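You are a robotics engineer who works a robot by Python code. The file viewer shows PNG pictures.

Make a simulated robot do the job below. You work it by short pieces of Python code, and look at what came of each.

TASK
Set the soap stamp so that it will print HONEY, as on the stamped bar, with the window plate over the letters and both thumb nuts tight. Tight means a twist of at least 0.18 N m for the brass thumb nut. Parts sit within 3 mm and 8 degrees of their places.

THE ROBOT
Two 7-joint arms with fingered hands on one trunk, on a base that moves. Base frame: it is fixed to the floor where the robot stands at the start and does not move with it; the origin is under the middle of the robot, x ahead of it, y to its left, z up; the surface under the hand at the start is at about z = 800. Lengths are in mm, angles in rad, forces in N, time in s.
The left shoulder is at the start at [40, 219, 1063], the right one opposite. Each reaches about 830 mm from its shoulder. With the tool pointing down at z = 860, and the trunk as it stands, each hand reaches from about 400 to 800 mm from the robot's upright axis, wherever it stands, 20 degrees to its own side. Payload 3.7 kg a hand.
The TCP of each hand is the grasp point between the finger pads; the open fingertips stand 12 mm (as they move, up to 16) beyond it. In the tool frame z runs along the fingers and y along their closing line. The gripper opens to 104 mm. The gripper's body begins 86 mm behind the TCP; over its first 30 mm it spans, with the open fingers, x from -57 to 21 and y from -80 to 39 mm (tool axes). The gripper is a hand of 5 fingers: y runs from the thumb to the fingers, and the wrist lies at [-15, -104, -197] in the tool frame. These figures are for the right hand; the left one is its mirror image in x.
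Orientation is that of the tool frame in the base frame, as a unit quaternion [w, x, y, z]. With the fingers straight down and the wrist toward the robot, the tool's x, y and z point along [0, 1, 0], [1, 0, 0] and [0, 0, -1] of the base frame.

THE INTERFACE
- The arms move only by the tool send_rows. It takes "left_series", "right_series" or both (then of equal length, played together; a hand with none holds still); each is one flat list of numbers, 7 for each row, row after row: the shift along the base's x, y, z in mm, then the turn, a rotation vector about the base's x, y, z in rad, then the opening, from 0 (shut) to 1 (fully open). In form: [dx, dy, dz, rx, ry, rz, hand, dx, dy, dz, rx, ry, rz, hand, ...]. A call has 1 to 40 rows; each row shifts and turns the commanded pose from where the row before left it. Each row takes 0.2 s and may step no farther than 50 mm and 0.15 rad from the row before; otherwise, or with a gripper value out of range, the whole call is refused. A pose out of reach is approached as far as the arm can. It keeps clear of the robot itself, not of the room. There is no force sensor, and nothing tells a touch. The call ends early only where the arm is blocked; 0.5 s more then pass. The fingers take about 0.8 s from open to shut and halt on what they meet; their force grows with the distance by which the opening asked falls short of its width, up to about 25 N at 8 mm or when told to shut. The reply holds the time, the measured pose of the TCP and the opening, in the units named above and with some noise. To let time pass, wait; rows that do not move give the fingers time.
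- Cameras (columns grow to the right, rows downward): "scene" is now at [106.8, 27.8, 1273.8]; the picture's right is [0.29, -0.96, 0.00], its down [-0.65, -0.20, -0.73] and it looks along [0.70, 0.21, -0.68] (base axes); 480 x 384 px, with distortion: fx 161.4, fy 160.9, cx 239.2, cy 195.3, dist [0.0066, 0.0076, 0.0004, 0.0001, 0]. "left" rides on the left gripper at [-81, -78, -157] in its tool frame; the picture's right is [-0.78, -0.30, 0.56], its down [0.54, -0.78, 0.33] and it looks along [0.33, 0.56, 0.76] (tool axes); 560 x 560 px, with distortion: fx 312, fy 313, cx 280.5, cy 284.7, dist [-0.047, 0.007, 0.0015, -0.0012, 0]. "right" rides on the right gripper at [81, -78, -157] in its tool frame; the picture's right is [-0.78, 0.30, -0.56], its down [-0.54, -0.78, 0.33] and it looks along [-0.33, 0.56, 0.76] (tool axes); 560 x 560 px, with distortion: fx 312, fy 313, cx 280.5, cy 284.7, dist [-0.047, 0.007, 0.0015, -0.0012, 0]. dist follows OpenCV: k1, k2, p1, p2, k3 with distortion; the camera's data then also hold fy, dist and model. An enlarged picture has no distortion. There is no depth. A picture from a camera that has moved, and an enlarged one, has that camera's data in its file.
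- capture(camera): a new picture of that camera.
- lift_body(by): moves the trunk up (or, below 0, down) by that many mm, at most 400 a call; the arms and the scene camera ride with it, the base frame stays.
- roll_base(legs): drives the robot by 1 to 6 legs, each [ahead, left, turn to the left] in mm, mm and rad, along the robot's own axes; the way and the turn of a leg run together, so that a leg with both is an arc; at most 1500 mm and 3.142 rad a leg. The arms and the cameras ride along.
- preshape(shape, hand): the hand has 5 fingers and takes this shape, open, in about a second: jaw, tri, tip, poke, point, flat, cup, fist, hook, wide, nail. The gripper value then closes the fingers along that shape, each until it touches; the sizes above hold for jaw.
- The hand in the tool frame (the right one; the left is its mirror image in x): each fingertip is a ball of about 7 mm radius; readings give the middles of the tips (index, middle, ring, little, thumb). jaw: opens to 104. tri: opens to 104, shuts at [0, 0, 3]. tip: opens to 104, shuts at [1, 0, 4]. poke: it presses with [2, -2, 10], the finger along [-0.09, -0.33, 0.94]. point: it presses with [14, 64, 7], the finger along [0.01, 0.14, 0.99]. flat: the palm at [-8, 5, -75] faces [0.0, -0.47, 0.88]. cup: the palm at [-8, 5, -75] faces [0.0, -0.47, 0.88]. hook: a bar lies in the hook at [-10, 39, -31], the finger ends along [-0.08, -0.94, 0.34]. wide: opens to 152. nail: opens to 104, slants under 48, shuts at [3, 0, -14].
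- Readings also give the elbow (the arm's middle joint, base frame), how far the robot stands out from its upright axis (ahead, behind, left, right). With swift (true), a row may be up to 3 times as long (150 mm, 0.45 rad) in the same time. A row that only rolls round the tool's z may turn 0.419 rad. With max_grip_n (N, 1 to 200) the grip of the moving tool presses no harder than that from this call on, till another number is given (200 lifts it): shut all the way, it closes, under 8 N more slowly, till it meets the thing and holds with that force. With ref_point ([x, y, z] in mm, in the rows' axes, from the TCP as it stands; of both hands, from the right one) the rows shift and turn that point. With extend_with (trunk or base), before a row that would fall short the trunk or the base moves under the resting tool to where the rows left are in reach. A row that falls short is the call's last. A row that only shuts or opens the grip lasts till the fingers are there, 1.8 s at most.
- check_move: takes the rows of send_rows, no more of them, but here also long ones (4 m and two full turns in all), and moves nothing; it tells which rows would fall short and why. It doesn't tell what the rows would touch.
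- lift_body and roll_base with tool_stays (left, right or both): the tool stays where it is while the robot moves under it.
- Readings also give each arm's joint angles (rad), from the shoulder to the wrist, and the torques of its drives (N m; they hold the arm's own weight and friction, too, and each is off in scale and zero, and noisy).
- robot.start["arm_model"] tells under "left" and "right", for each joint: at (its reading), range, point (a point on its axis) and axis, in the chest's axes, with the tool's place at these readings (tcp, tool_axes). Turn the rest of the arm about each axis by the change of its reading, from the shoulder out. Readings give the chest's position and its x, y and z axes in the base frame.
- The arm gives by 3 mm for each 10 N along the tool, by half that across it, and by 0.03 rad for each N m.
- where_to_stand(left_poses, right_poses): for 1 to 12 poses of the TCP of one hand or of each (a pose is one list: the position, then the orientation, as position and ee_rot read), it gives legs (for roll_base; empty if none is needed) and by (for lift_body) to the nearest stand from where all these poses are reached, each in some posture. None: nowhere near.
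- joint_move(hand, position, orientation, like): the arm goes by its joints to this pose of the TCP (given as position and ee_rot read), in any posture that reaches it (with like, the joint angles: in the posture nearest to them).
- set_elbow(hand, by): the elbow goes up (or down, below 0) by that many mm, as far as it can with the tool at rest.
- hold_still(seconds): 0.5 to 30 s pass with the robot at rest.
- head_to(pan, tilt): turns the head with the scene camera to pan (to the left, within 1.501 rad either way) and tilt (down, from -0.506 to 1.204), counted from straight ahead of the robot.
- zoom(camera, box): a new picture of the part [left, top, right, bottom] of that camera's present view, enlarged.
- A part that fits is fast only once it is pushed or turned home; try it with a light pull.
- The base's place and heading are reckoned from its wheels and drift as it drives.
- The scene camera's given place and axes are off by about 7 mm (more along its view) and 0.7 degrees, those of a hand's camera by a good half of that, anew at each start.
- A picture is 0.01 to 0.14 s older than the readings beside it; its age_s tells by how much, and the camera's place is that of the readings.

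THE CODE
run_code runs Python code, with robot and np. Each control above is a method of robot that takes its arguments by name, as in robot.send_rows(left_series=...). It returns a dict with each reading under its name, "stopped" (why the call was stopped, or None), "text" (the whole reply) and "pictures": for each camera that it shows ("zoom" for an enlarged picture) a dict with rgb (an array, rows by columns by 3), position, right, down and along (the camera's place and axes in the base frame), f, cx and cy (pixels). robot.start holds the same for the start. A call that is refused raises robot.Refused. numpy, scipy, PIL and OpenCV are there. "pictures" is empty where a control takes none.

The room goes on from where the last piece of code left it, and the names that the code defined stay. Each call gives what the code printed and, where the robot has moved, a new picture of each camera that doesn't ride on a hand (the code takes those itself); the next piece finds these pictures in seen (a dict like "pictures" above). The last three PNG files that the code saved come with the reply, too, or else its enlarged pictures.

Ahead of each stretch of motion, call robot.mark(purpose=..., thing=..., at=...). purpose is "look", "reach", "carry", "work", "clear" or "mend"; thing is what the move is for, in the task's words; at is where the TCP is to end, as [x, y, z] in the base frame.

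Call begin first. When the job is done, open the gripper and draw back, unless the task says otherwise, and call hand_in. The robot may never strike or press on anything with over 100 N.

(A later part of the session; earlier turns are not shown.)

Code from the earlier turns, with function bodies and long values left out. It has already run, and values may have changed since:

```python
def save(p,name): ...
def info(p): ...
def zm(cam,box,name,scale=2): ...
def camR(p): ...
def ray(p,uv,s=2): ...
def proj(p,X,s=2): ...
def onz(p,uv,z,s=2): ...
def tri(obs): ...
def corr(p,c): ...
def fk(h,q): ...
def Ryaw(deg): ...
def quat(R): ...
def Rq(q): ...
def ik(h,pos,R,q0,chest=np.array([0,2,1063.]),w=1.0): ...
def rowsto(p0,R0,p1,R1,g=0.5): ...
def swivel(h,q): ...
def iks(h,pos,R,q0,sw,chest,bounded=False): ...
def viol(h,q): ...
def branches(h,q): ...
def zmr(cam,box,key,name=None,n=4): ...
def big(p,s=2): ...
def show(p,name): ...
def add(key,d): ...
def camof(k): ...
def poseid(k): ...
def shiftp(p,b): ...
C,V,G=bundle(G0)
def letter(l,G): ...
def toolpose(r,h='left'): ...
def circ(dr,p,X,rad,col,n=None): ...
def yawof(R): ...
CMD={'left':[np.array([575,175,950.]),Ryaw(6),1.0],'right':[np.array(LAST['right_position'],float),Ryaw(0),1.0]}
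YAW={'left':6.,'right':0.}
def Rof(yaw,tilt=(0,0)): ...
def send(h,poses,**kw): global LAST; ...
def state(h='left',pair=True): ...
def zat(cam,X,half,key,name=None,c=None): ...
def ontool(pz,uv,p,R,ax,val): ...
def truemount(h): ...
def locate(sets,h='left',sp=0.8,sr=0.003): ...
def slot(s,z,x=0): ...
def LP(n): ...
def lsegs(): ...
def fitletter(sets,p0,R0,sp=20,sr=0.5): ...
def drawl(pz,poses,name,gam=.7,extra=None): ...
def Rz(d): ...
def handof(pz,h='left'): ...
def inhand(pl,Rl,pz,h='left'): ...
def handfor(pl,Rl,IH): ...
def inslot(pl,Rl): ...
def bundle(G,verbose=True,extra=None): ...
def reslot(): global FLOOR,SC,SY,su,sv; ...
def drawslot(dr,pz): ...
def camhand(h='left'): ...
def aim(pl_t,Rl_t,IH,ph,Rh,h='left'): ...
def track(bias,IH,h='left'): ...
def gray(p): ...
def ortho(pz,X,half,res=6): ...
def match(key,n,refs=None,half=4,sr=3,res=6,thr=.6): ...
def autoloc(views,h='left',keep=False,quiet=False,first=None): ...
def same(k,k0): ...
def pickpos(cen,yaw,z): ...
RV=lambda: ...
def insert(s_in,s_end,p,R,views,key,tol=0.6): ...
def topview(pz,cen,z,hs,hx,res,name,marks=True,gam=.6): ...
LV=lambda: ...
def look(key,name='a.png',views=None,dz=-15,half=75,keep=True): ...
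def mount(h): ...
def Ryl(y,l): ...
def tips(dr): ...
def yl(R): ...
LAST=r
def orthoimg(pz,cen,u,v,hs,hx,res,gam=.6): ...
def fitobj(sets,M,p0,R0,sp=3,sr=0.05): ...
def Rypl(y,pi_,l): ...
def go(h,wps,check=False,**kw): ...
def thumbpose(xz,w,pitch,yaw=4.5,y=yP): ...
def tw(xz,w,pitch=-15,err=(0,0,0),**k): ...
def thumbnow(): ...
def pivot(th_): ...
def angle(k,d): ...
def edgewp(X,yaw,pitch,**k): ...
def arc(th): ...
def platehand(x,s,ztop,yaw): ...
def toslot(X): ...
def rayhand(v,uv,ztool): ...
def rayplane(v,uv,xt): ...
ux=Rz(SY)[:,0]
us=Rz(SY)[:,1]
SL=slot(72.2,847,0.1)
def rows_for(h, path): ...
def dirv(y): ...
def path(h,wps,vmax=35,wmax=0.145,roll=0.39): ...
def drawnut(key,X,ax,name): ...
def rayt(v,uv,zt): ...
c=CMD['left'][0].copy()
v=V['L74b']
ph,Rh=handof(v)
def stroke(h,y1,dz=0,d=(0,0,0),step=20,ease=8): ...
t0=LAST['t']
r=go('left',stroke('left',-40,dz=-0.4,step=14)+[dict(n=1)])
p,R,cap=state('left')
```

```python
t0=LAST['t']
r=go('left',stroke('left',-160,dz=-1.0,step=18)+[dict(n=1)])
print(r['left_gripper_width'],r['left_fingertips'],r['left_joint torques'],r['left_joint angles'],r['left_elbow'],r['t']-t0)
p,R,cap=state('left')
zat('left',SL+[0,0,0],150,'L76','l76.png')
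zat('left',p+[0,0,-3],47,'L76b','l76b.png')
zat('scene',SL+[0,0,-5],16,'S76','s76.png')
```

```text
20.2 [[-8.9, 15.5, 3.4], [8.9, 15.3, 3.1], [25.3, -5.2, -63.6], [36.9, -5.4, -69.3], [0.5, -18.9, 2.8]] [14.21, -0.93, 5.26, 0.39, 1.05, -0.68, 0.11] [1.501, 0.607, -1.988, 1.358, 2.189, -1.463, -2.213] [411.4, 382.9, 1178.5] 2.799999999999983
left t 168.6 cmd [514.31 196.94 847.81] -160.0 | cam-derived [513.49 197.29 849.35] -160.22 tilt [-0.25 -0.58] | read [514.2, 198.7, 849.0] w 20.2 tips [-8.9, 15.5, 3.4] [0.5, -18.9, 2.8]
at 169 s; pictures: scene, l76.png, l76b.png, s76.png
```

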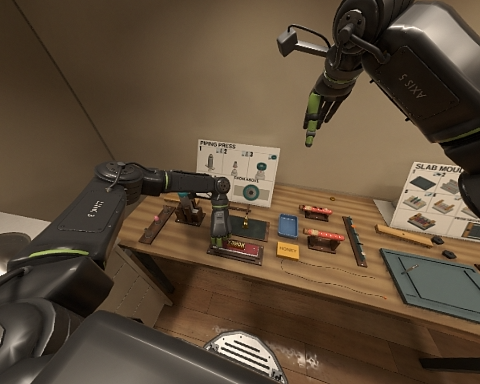

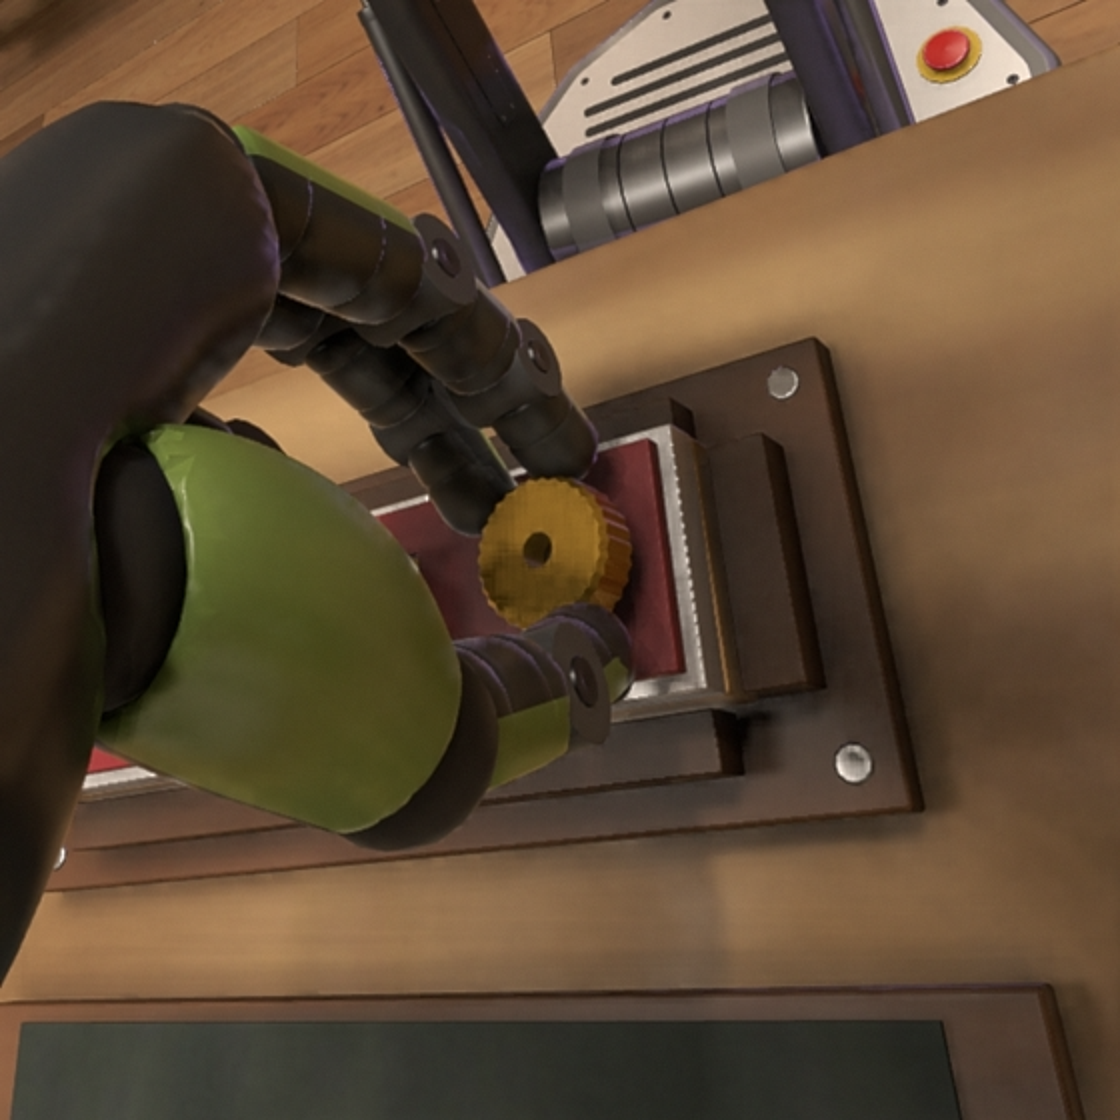

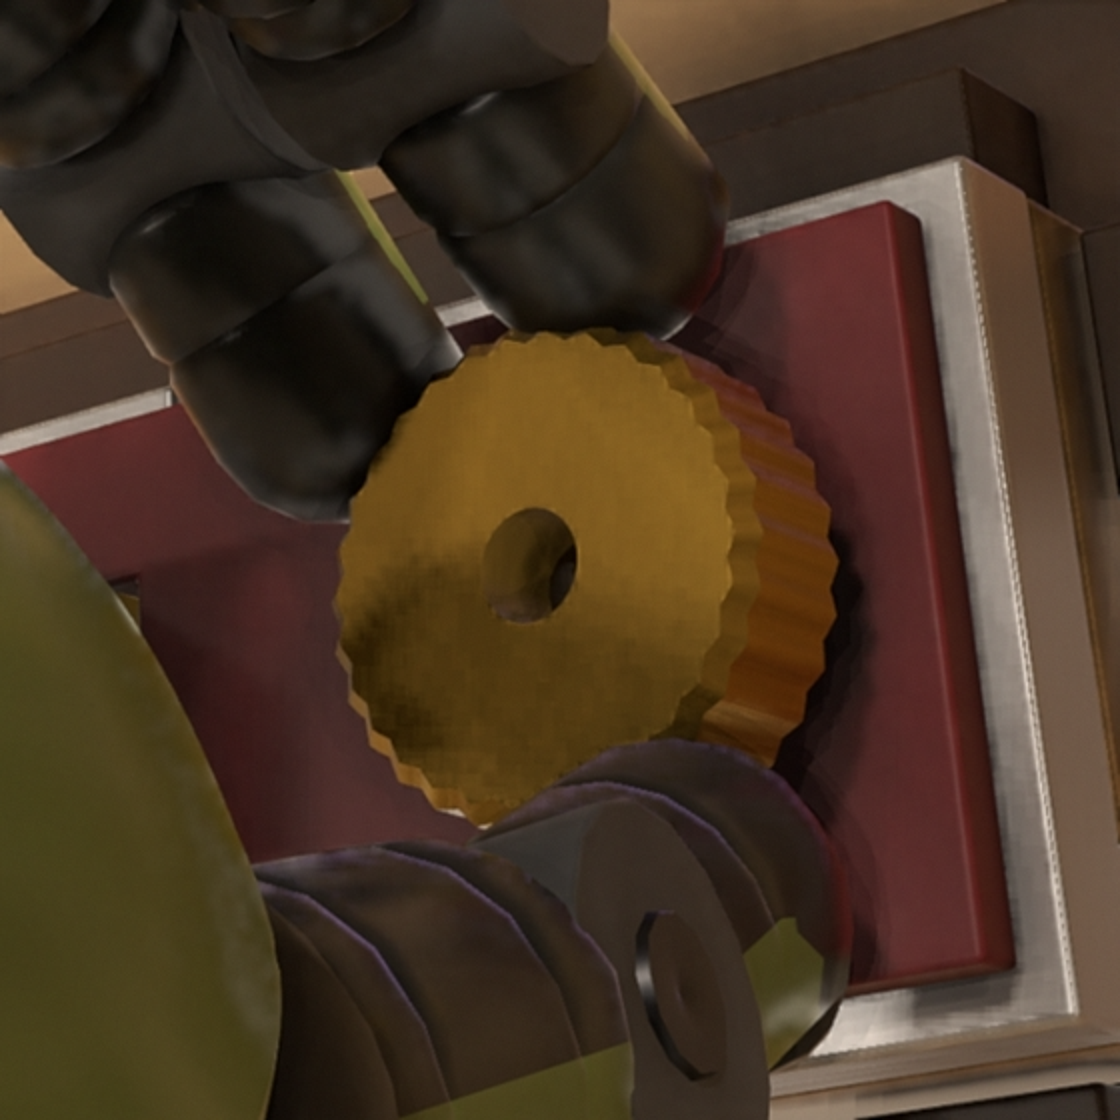

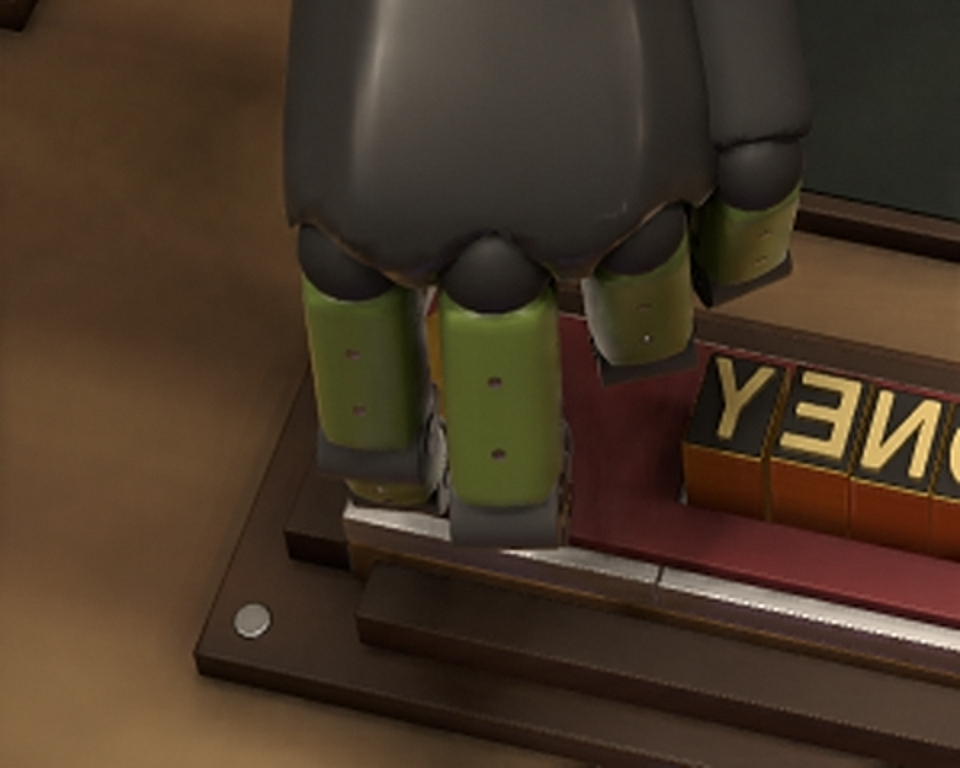

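```python
out=locate([('L76',dict(rnl=(783,383),rfl=(853.5,763),mnl=(943,1020),mnr=(21,1022)))],'left')
same('L76b','L76')
v=V['L76b']
hn=onz(v,(961,157),831.75); hf=onz(v,(1079,1013),831.75); pn=onz(v,(887,202),835.8); pf=onz(v,(979,966),835.8)
print('holder corners',toslot(hn),toslot(hf),'was',toslot(G['hnl']),toslot(G['hfl']),'plate',toslot(pn),toslot(pf))
for z in (848,849,850,851): print(z,toslot(onz(v,(530.5,565),z)))
out=locate([('L75',dict(rnl=(758,833),enl=(766,401),enr=(895,36),hnl=(679,717)))],'left')
same('L75b','L75')
for z in (848,849,850,851): print(z,toslot(onz(V['L75b'],(528,541),z)),toslot(onz(V['L74b'],(540,541),z)))
```

```text
located [513.35 198.24 849.65] -160.13 tilt [-0.29 -0.46] corr [ 0.29 -0.51 -0.64] [-0.02  0.07 -0.13] rms px 1.68
holder corners [-22.69  89.52 831.75] [ 22.45  89.66 831.75] was [-22.61  89.86 831.74] [ 22.69  89.63 831.62] plate [-19.68  86.72 835.8 ] [ 20.18  86.56 835.8 ]
848 [ -0.88  70.13 848.  ]
849 [ -0.56  70.75 849.  ]
850 [ -0.23  71.38 850.  ]
851 [  0.09  72.01 851.  ]
located [513.63 198.61 850.47] -40.97 tilt [-0.12  0.41] corr [ 0.61 -0.25 -1.29] [0.13 0.34 1.08] rms px 4.17
848 [  0.75  71.19 848.  ] [ -0.43  74.22 848.  ]
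849 [  0.05  71.17 849.  ] [ -0.29  73.55 849.  ]
850 [ -0.64  71.14 850.  ] [ -0.15  72.88 850.  ]
851 [ -1.33  71.12 851.  ] [ -0.   72.2 851. ]
at 169 s; pictures: none, as the robot has not moved
```

```python
def back(h,y1,pz,lift=9,w=29,step=23.5):
    y0=YAW[h]; c=CMD[h][0].copy(); s=np.sign(y1-y0); pz=np.array(pz,float)
    up=np.r_[c[:2],c[2]+lift]
    n=int(np.ceil((abs(y1-y0)-16)/step))
    return [dict(g=w/104,n=1),dict(p=up,yaw=y0+s*8,n=1),dict(yaw=y1-s*8,n=n),dict(p=np.r_[pz[:2],pz[2]+2],yaw=y1,n=1),dict(p=pz,n=1)]
t0=LAST['t']
PL=np.array([514.8,197.3,848.0])
r=go('left',back('left',70,PL))
print(r['left_gripper_width'],r['left_fingertips'],r['left_joint torques'],r['left_joint angles'],r['left_elbow'],r['t']-t0)
p,R,cap=state('left')
zat('left',SL+[0,0,0],130,'L77','l77.png')
zat('left',p+[0,0,-3],47,'L77b','l77b.png')
zat('scene',SL+[0,0,-5],16,'S77','s77.png')
```

```text
29.4 [[-9.3, 20.8, 3.4], [8.1, 21.0, 3.8], [25.0, -7.3, -55.4], [36.2, -8.4, -61.9], [0.1, -22.6, 2.8]] [13.7, 0.71, 5.0, 1.19, -0.32, -0.46, 0.01] [1.208, 0.609, -1.67, 1.957, 0.841, -1.963, 2.578] [394.5, 385.1, 1103.3] 4.599999999999994
left t 173.2 cmd [514.8 197.3 848. ] 70.0 | cam-derived [513.36 198.96 851.12] 70.05 tilt [-0.14 -0.11] | read [513.2, 197.5, 851.5] w 29.4 tips [-9.3, 20.8, 3.4] [0.1, -22.6, 2.8]
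at 173 s; pictures: scene, l77.png, l77b.png, s77.png
```

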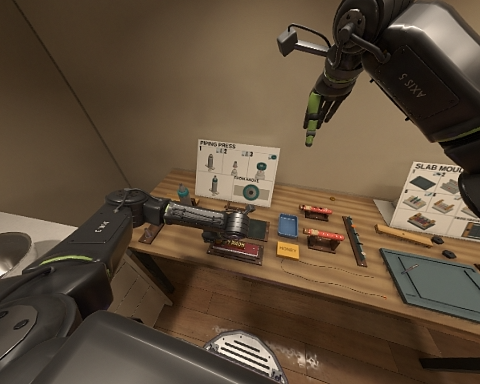

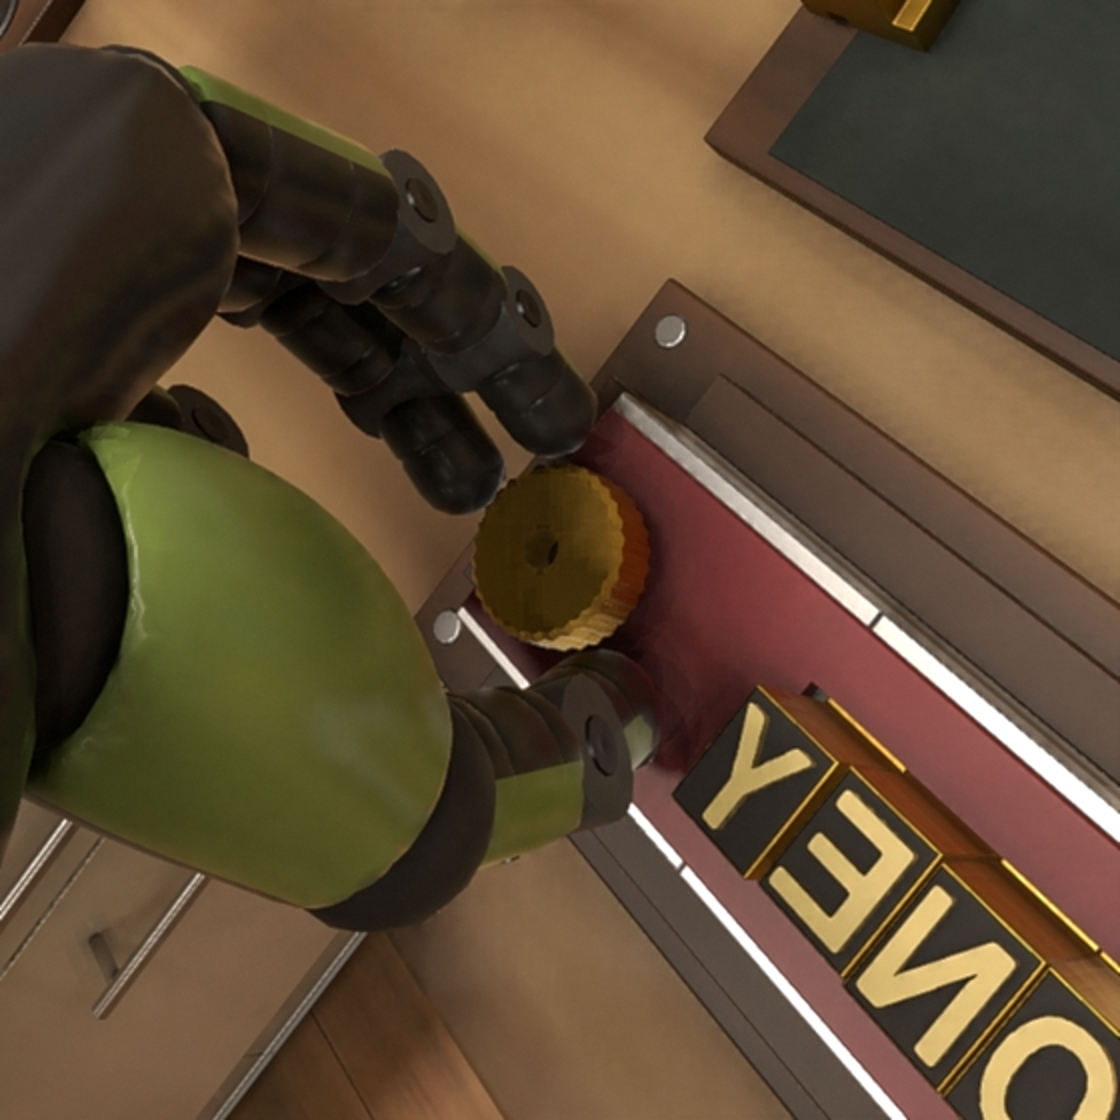

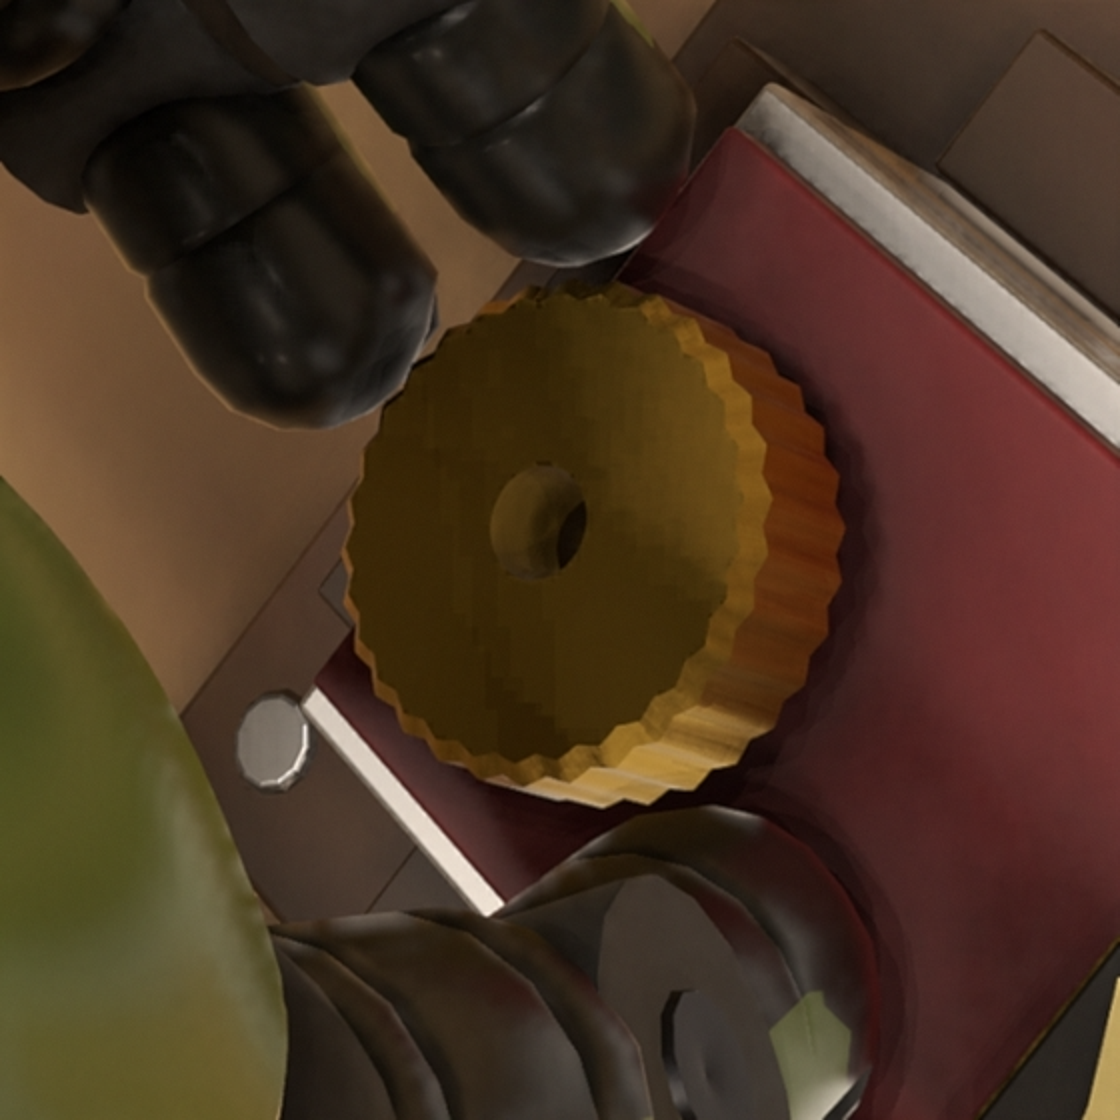

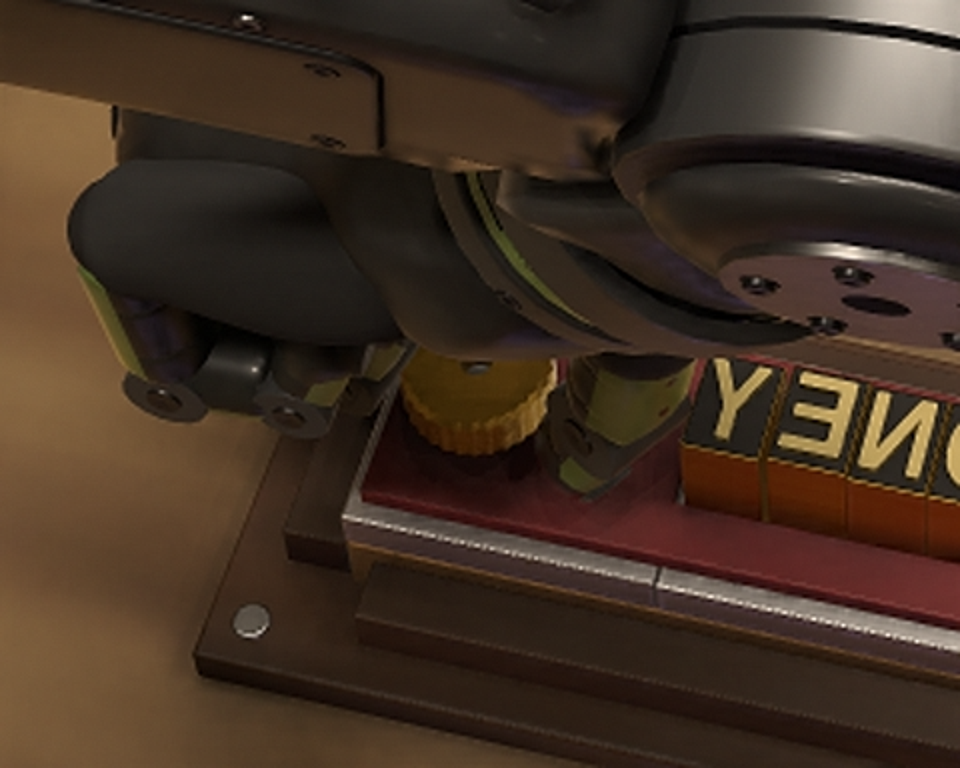

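```python
out=locate([('L77',dict(rfl=(670,331),rnl=(447,627),hfl=(622,391),efl=(881,616),enl=(678,872),mnl=(770,152)))],'left')
same('L77b','L77'); v=V['L77b']; ph,Rh=handof(v)
for z in (849,850,851): print(z,toslot(onz(v,(539,521),z)))
nt=onz(v,(539,521),850.2); print('nut',nt,'hand',ph,Rh.T@(nt-ph))
c=CMD['left'][0].copy(); d=nt-ph; d[2]=-1.2; print(d)
t0=LAST['t']
r=go('left',[dict(p=c+d*[0.7,0.7,1],yaw=66,n=1),dict(g=0,n=1)],max_grip_n=6)
print(r['left_gripper_width'],r['left_fingertips'],r['left_position'])
back_d=-d*[0.7,0.7,0]
r=go('left',stroke('left',-165,dz=0.2,d=back_d*0.5,step=19)+[dict(n=1)])
print(r['left_gripper_width'],r['left_fingertips'],r['left_joint torques'],r['left_joint angles'],r['left_elbow'],r['t']-t0)
p,R,cap=state('left')
zat('left',SL+[0,0,0],150,'L78','l78.png')
zat('left',p+[0,0,-3],47,'L78b','l78b.png')
```

```text
located [513.33 199.18 850.24] 70.1 tilt [-0.23 -0.19] corr [ 0.41 -0.21  0.89] [-0.12 -0.01  0.03] rms px 1.98
849 [ -0.27  73.13 849.  ]
850 [ -0.01  72.49 850.  ]
851 [  0.26  71.85 851.  ]
nut [514.64 199.65 850.2 ] hand [513.33 199.18 850.24] [-1.08  0.88  0.03]
[ 1.31  0.46 -1.2 ]
19.5 [[-8.8, 15.8, 3.9], [9.0, 16.0, 2.9], [24.1, -6.8, -62.2], [36.2, -6.9, -65.9], [0.9, -17.7, 3.0]] [516.8, 197.6, 848.6]
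19.1 [[-8.8, 15.8, 3.9], [9.1, 15.4, 3.5], [25.5, -3.0, -63.7], [37.5, -6.7, -70.7], [-0.6, -18.1, 2.6]] [15.62, -0.58, 5.41, 0.38, 0.69, -0.22, 0.04] [1.478, 0.59, -1.946, 1.347, 2.131, -1.52, -2.251] [413.4, 380.8, 1172.2] 5.900000000000006
left t 179.1 cmd [515.26 197.46 847.  ] -165.0 | cam-derived [514.14 198.47 848.78] -165.1 tilt [-0.15 -0.08] | read [516.7, 197.8, 848.5] w 19.1 tips [-8.8, 15.8, 3.9] [-0.6, -18.1, 2.6]
at 179 s; pictures: scene, l78.png, l78b.png
```

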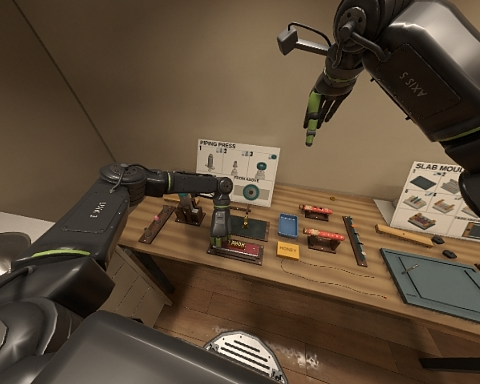

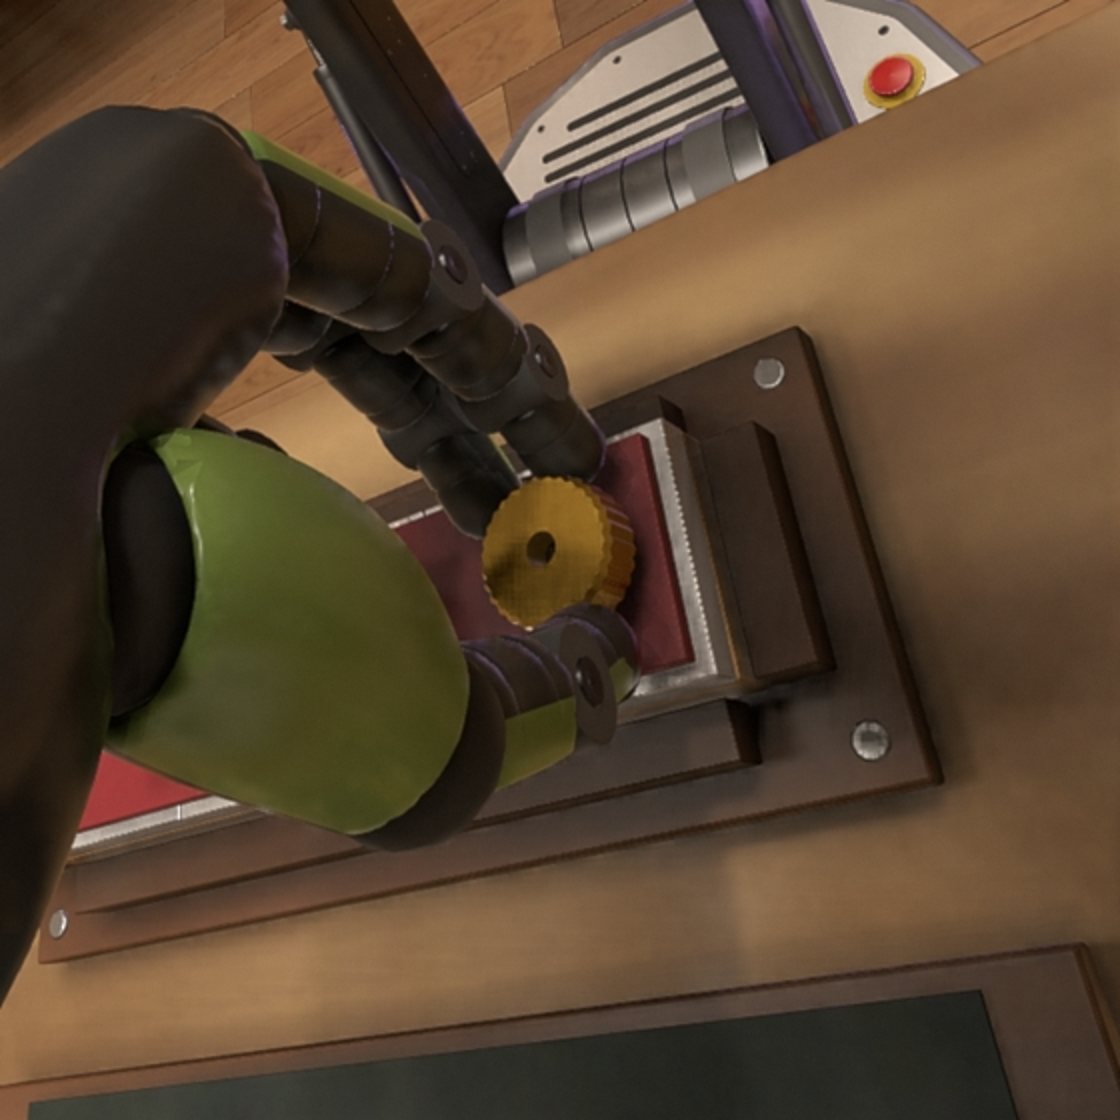

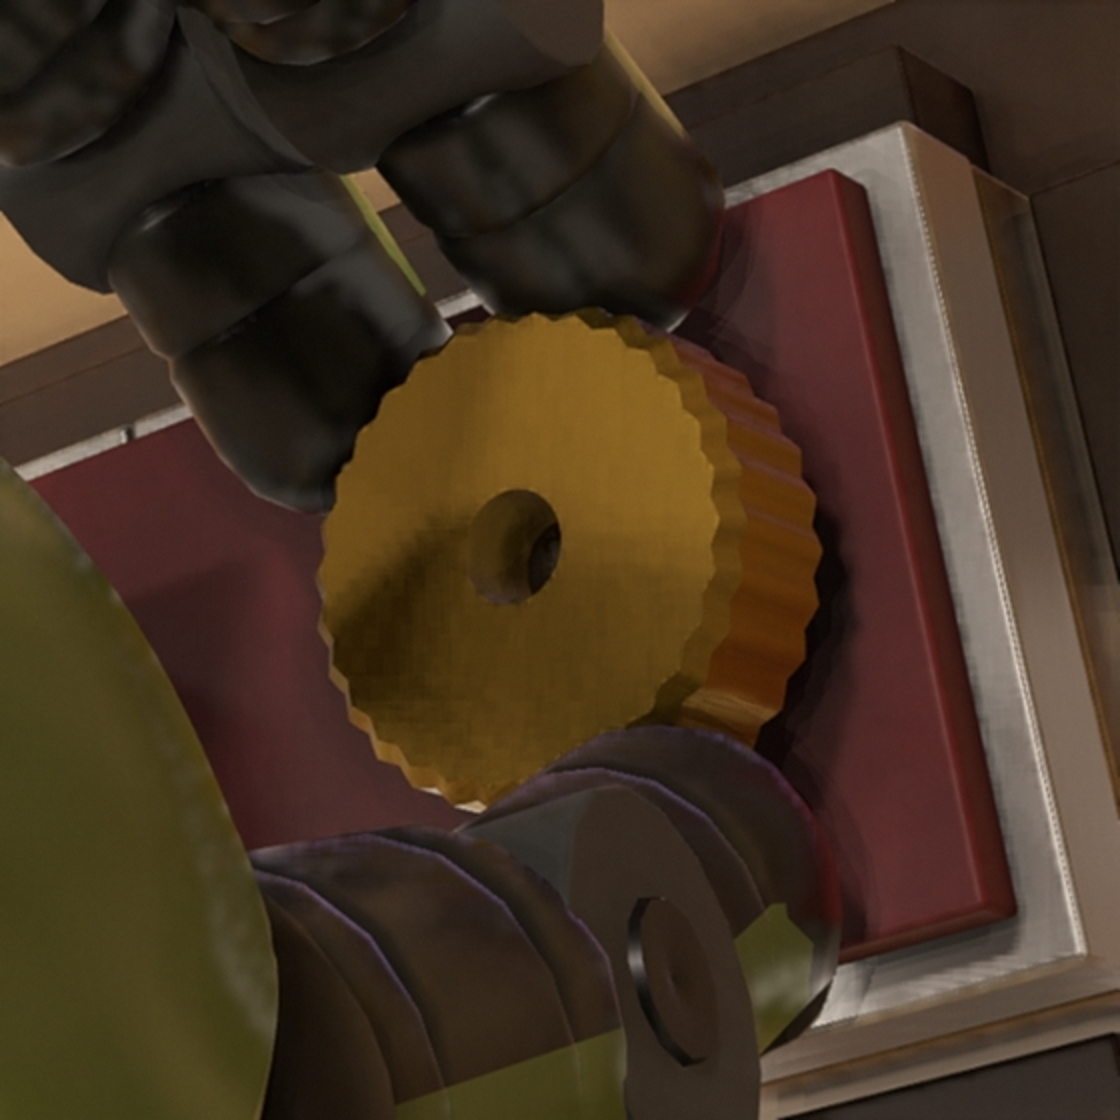

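```python
def gauge(key,uvc,uedge):
    return (2.5+(uedge-uvc)/19.5)/np.sin(np.radians(35.6))
def cycle(h,ys,ye,P0,P1,N,key,cen):
    t0=LAST['t']
    r=go(h,back(h,ys,P0)+[dict(g=0,n=1)],max_grip_n=N)
    print('grip',r[h+'_gripper_width'],r[h+'_fingertips'],r[h+'_position'],r[h+'_joint torques'])
    if r['stopped']: return r
    zat(h,CMD[h][0]+[0,1.5,-1.5],47,key+'a',key+'a.png')
    D=np.array(P1)-P0
    r=go(h,stroke(h,ye,dz=D[2],d=[D[0],D[1],0],step=19)+[dict(n=1)])
    print('end',r[h+'_gripper_width'],r[h+'_fingertips'],r[h+'_joint torques'],r[h+'_joint angles'],r[h+'_elbow'],r['t']-t0)
    p,R,cap=state(h)
    zat(h,cen,150,key,key+'.png'); zat(h,p+[0,0,-3],47,key+'b',key+'b.png')
    return r
r=cycle('left',62,-165,np.array([515.6,197.6,846.9]),np.array([515.2,197.5,846.8]),6,'L79',SL)
```

```text
grip 17.8 [[-8.8, 15.1, 3.4], [9.1, 15.4, 3.5], [25.4, -7.3, -59.7], [35.6, -8.3, -66.2], [-0.6, -18.1, 2.6]] [516.4, 197.4, 848.1] [12.63, 1.18, 4.9, 0.81, -0.6, -0.56, 0.07]
end 17.6 [[-8.8, 15.1, 3.4], [8.0, 14.6, 4.1], [24.3, -4.0, -65.8], [36.6, -5.1, -70.5], [-0.6, -18.1, 2.6]] [15.16, -0.4, 5.37, -0.58, 0.67, -0.41, 0.05] [1.499, 0.585, -1.984, 1.349, 2.157, -1.499, -2.262] [414.1, 379.4, 1175.1] 9.400000000000006
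left t 188.5 cmd [515.2 197.5 846.8] -165.0 | cam-derived [513.82 198.13 846.75] -165.05 tilt [-0.23 -0.07] | read [514.4, 199.3, 847.3] w 17.6 tips [-8.8, 15.1, 3.4] [-0.6, -18.1, 2.6]
at 189 s; pictures: scene, L79a.png, L79.png, L79b.png
```

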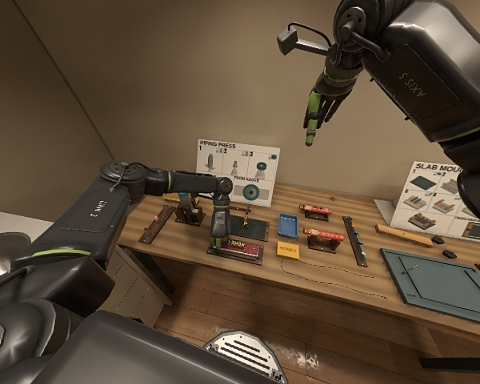

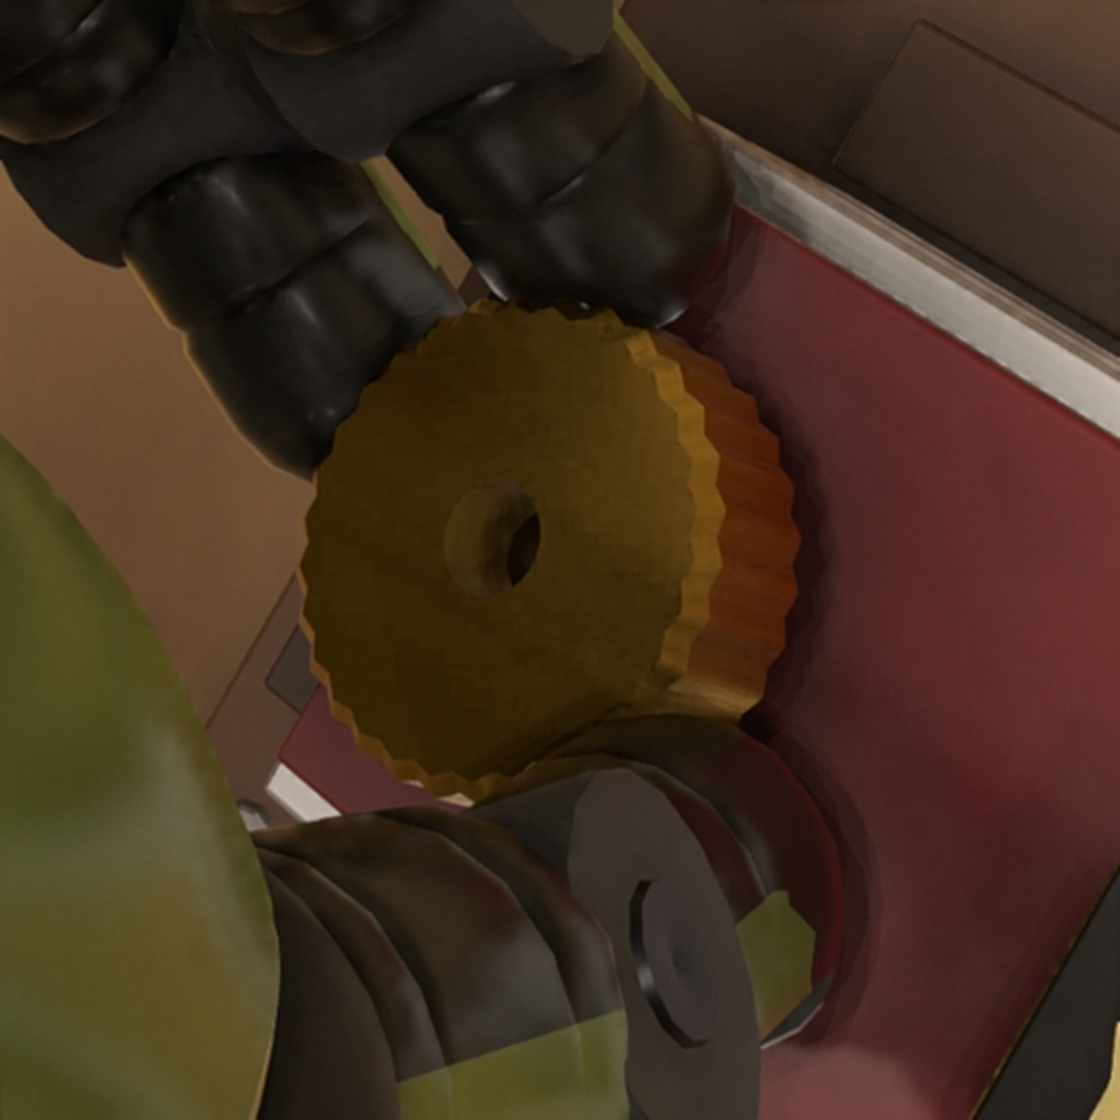

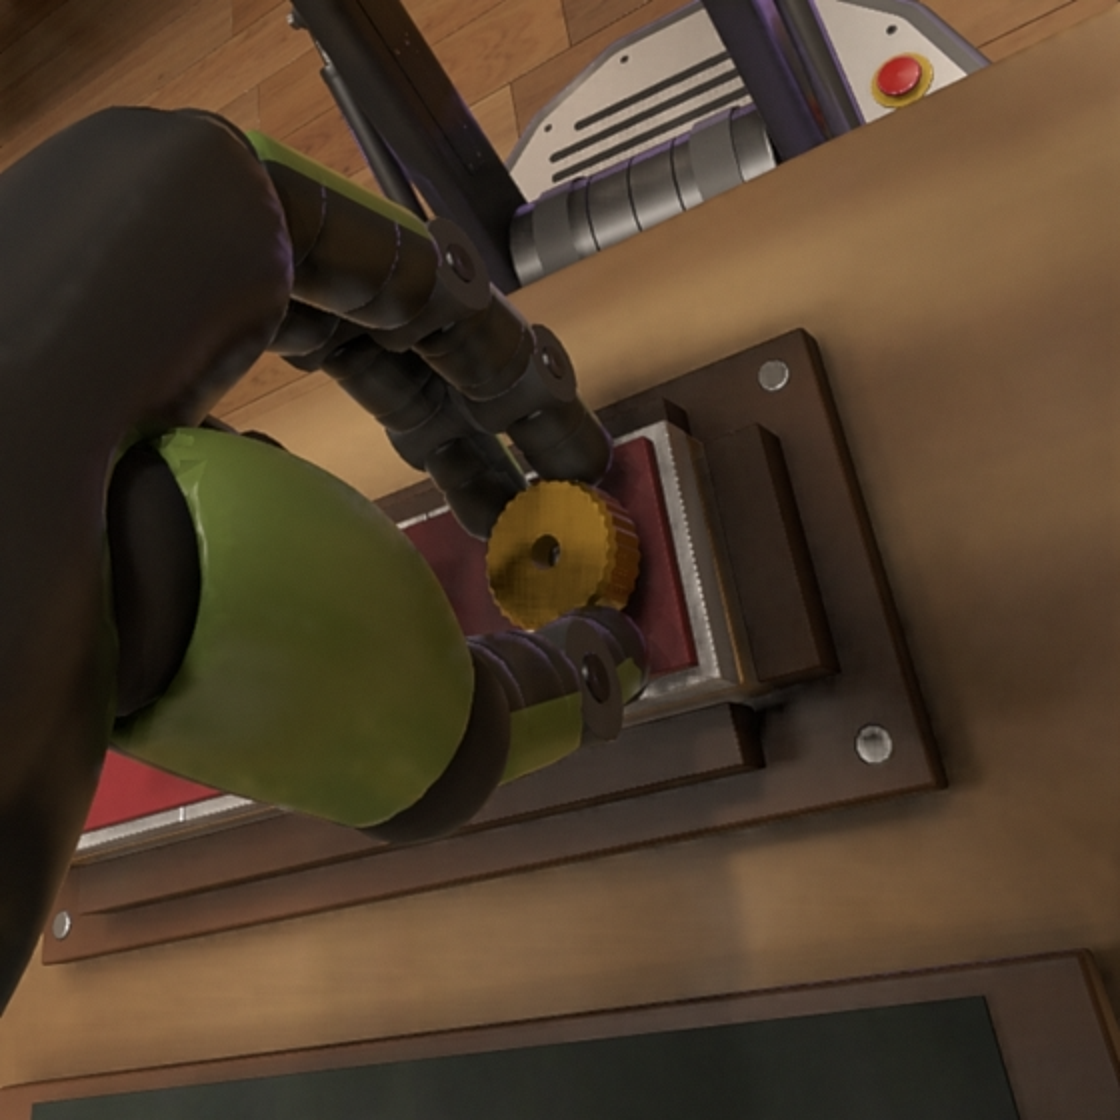

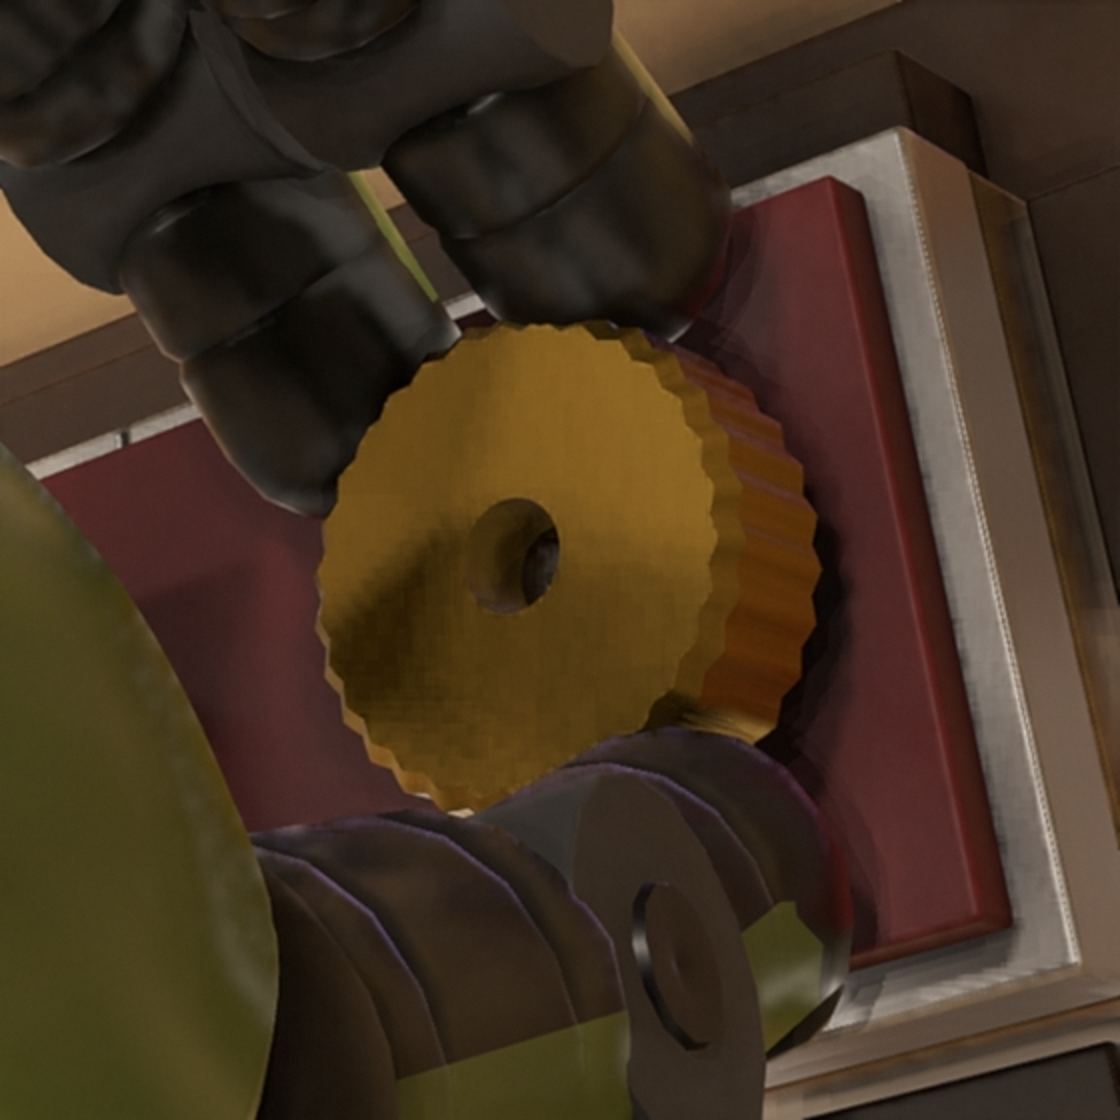

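```python
r=cycle('left',62,-165,np.array([515.0,197.8,847.0]),np.array([515.2,197.6,847.0]),6,'L80',SL)
```

```text
grip 19.7 [[-7.7, 16.5, 4.3], [7.5, 16.6, 4.5], [25.0, -6.9, -59.6], [36.4, -6.9, -64.9], [0.0, -18.4, 3.4]] [515.0, 197.3, 846.6] [13.14, 0.46, 5.4, 1.24, -0.34, -0.27, 0.01]
end 17.7 [[-9.0, 15.5, 4.1], [9.7, 14.5, 5.6], [25.4, -4.3, -64.9], [37.8, -6.4, -70.4], [0.8, -17.6, 3.1]] [15.31, 0.08, 5.33, -0.35, 0.83, -0.4, -0.05] [1.48, 0.586, -1.96, 1.34, 2.143, -1.511, -2.258] [415.9, 378.8, 1172.3] 9.599999999999994
left t 198.1 cmd [515.2 197.6 847. ] -165.0 | cam-derived [513.9  200.16 848.42] -164.91 tilt [-0.48 -0.27] | read [515.7, 198.8, 847.5] w 17.7 tips [-9.0, 15.5, 4.1] [0.8, -17.6, 3.1]
at 198 s; pictures: scene, L80a.png, L80.png, L80b.png
```

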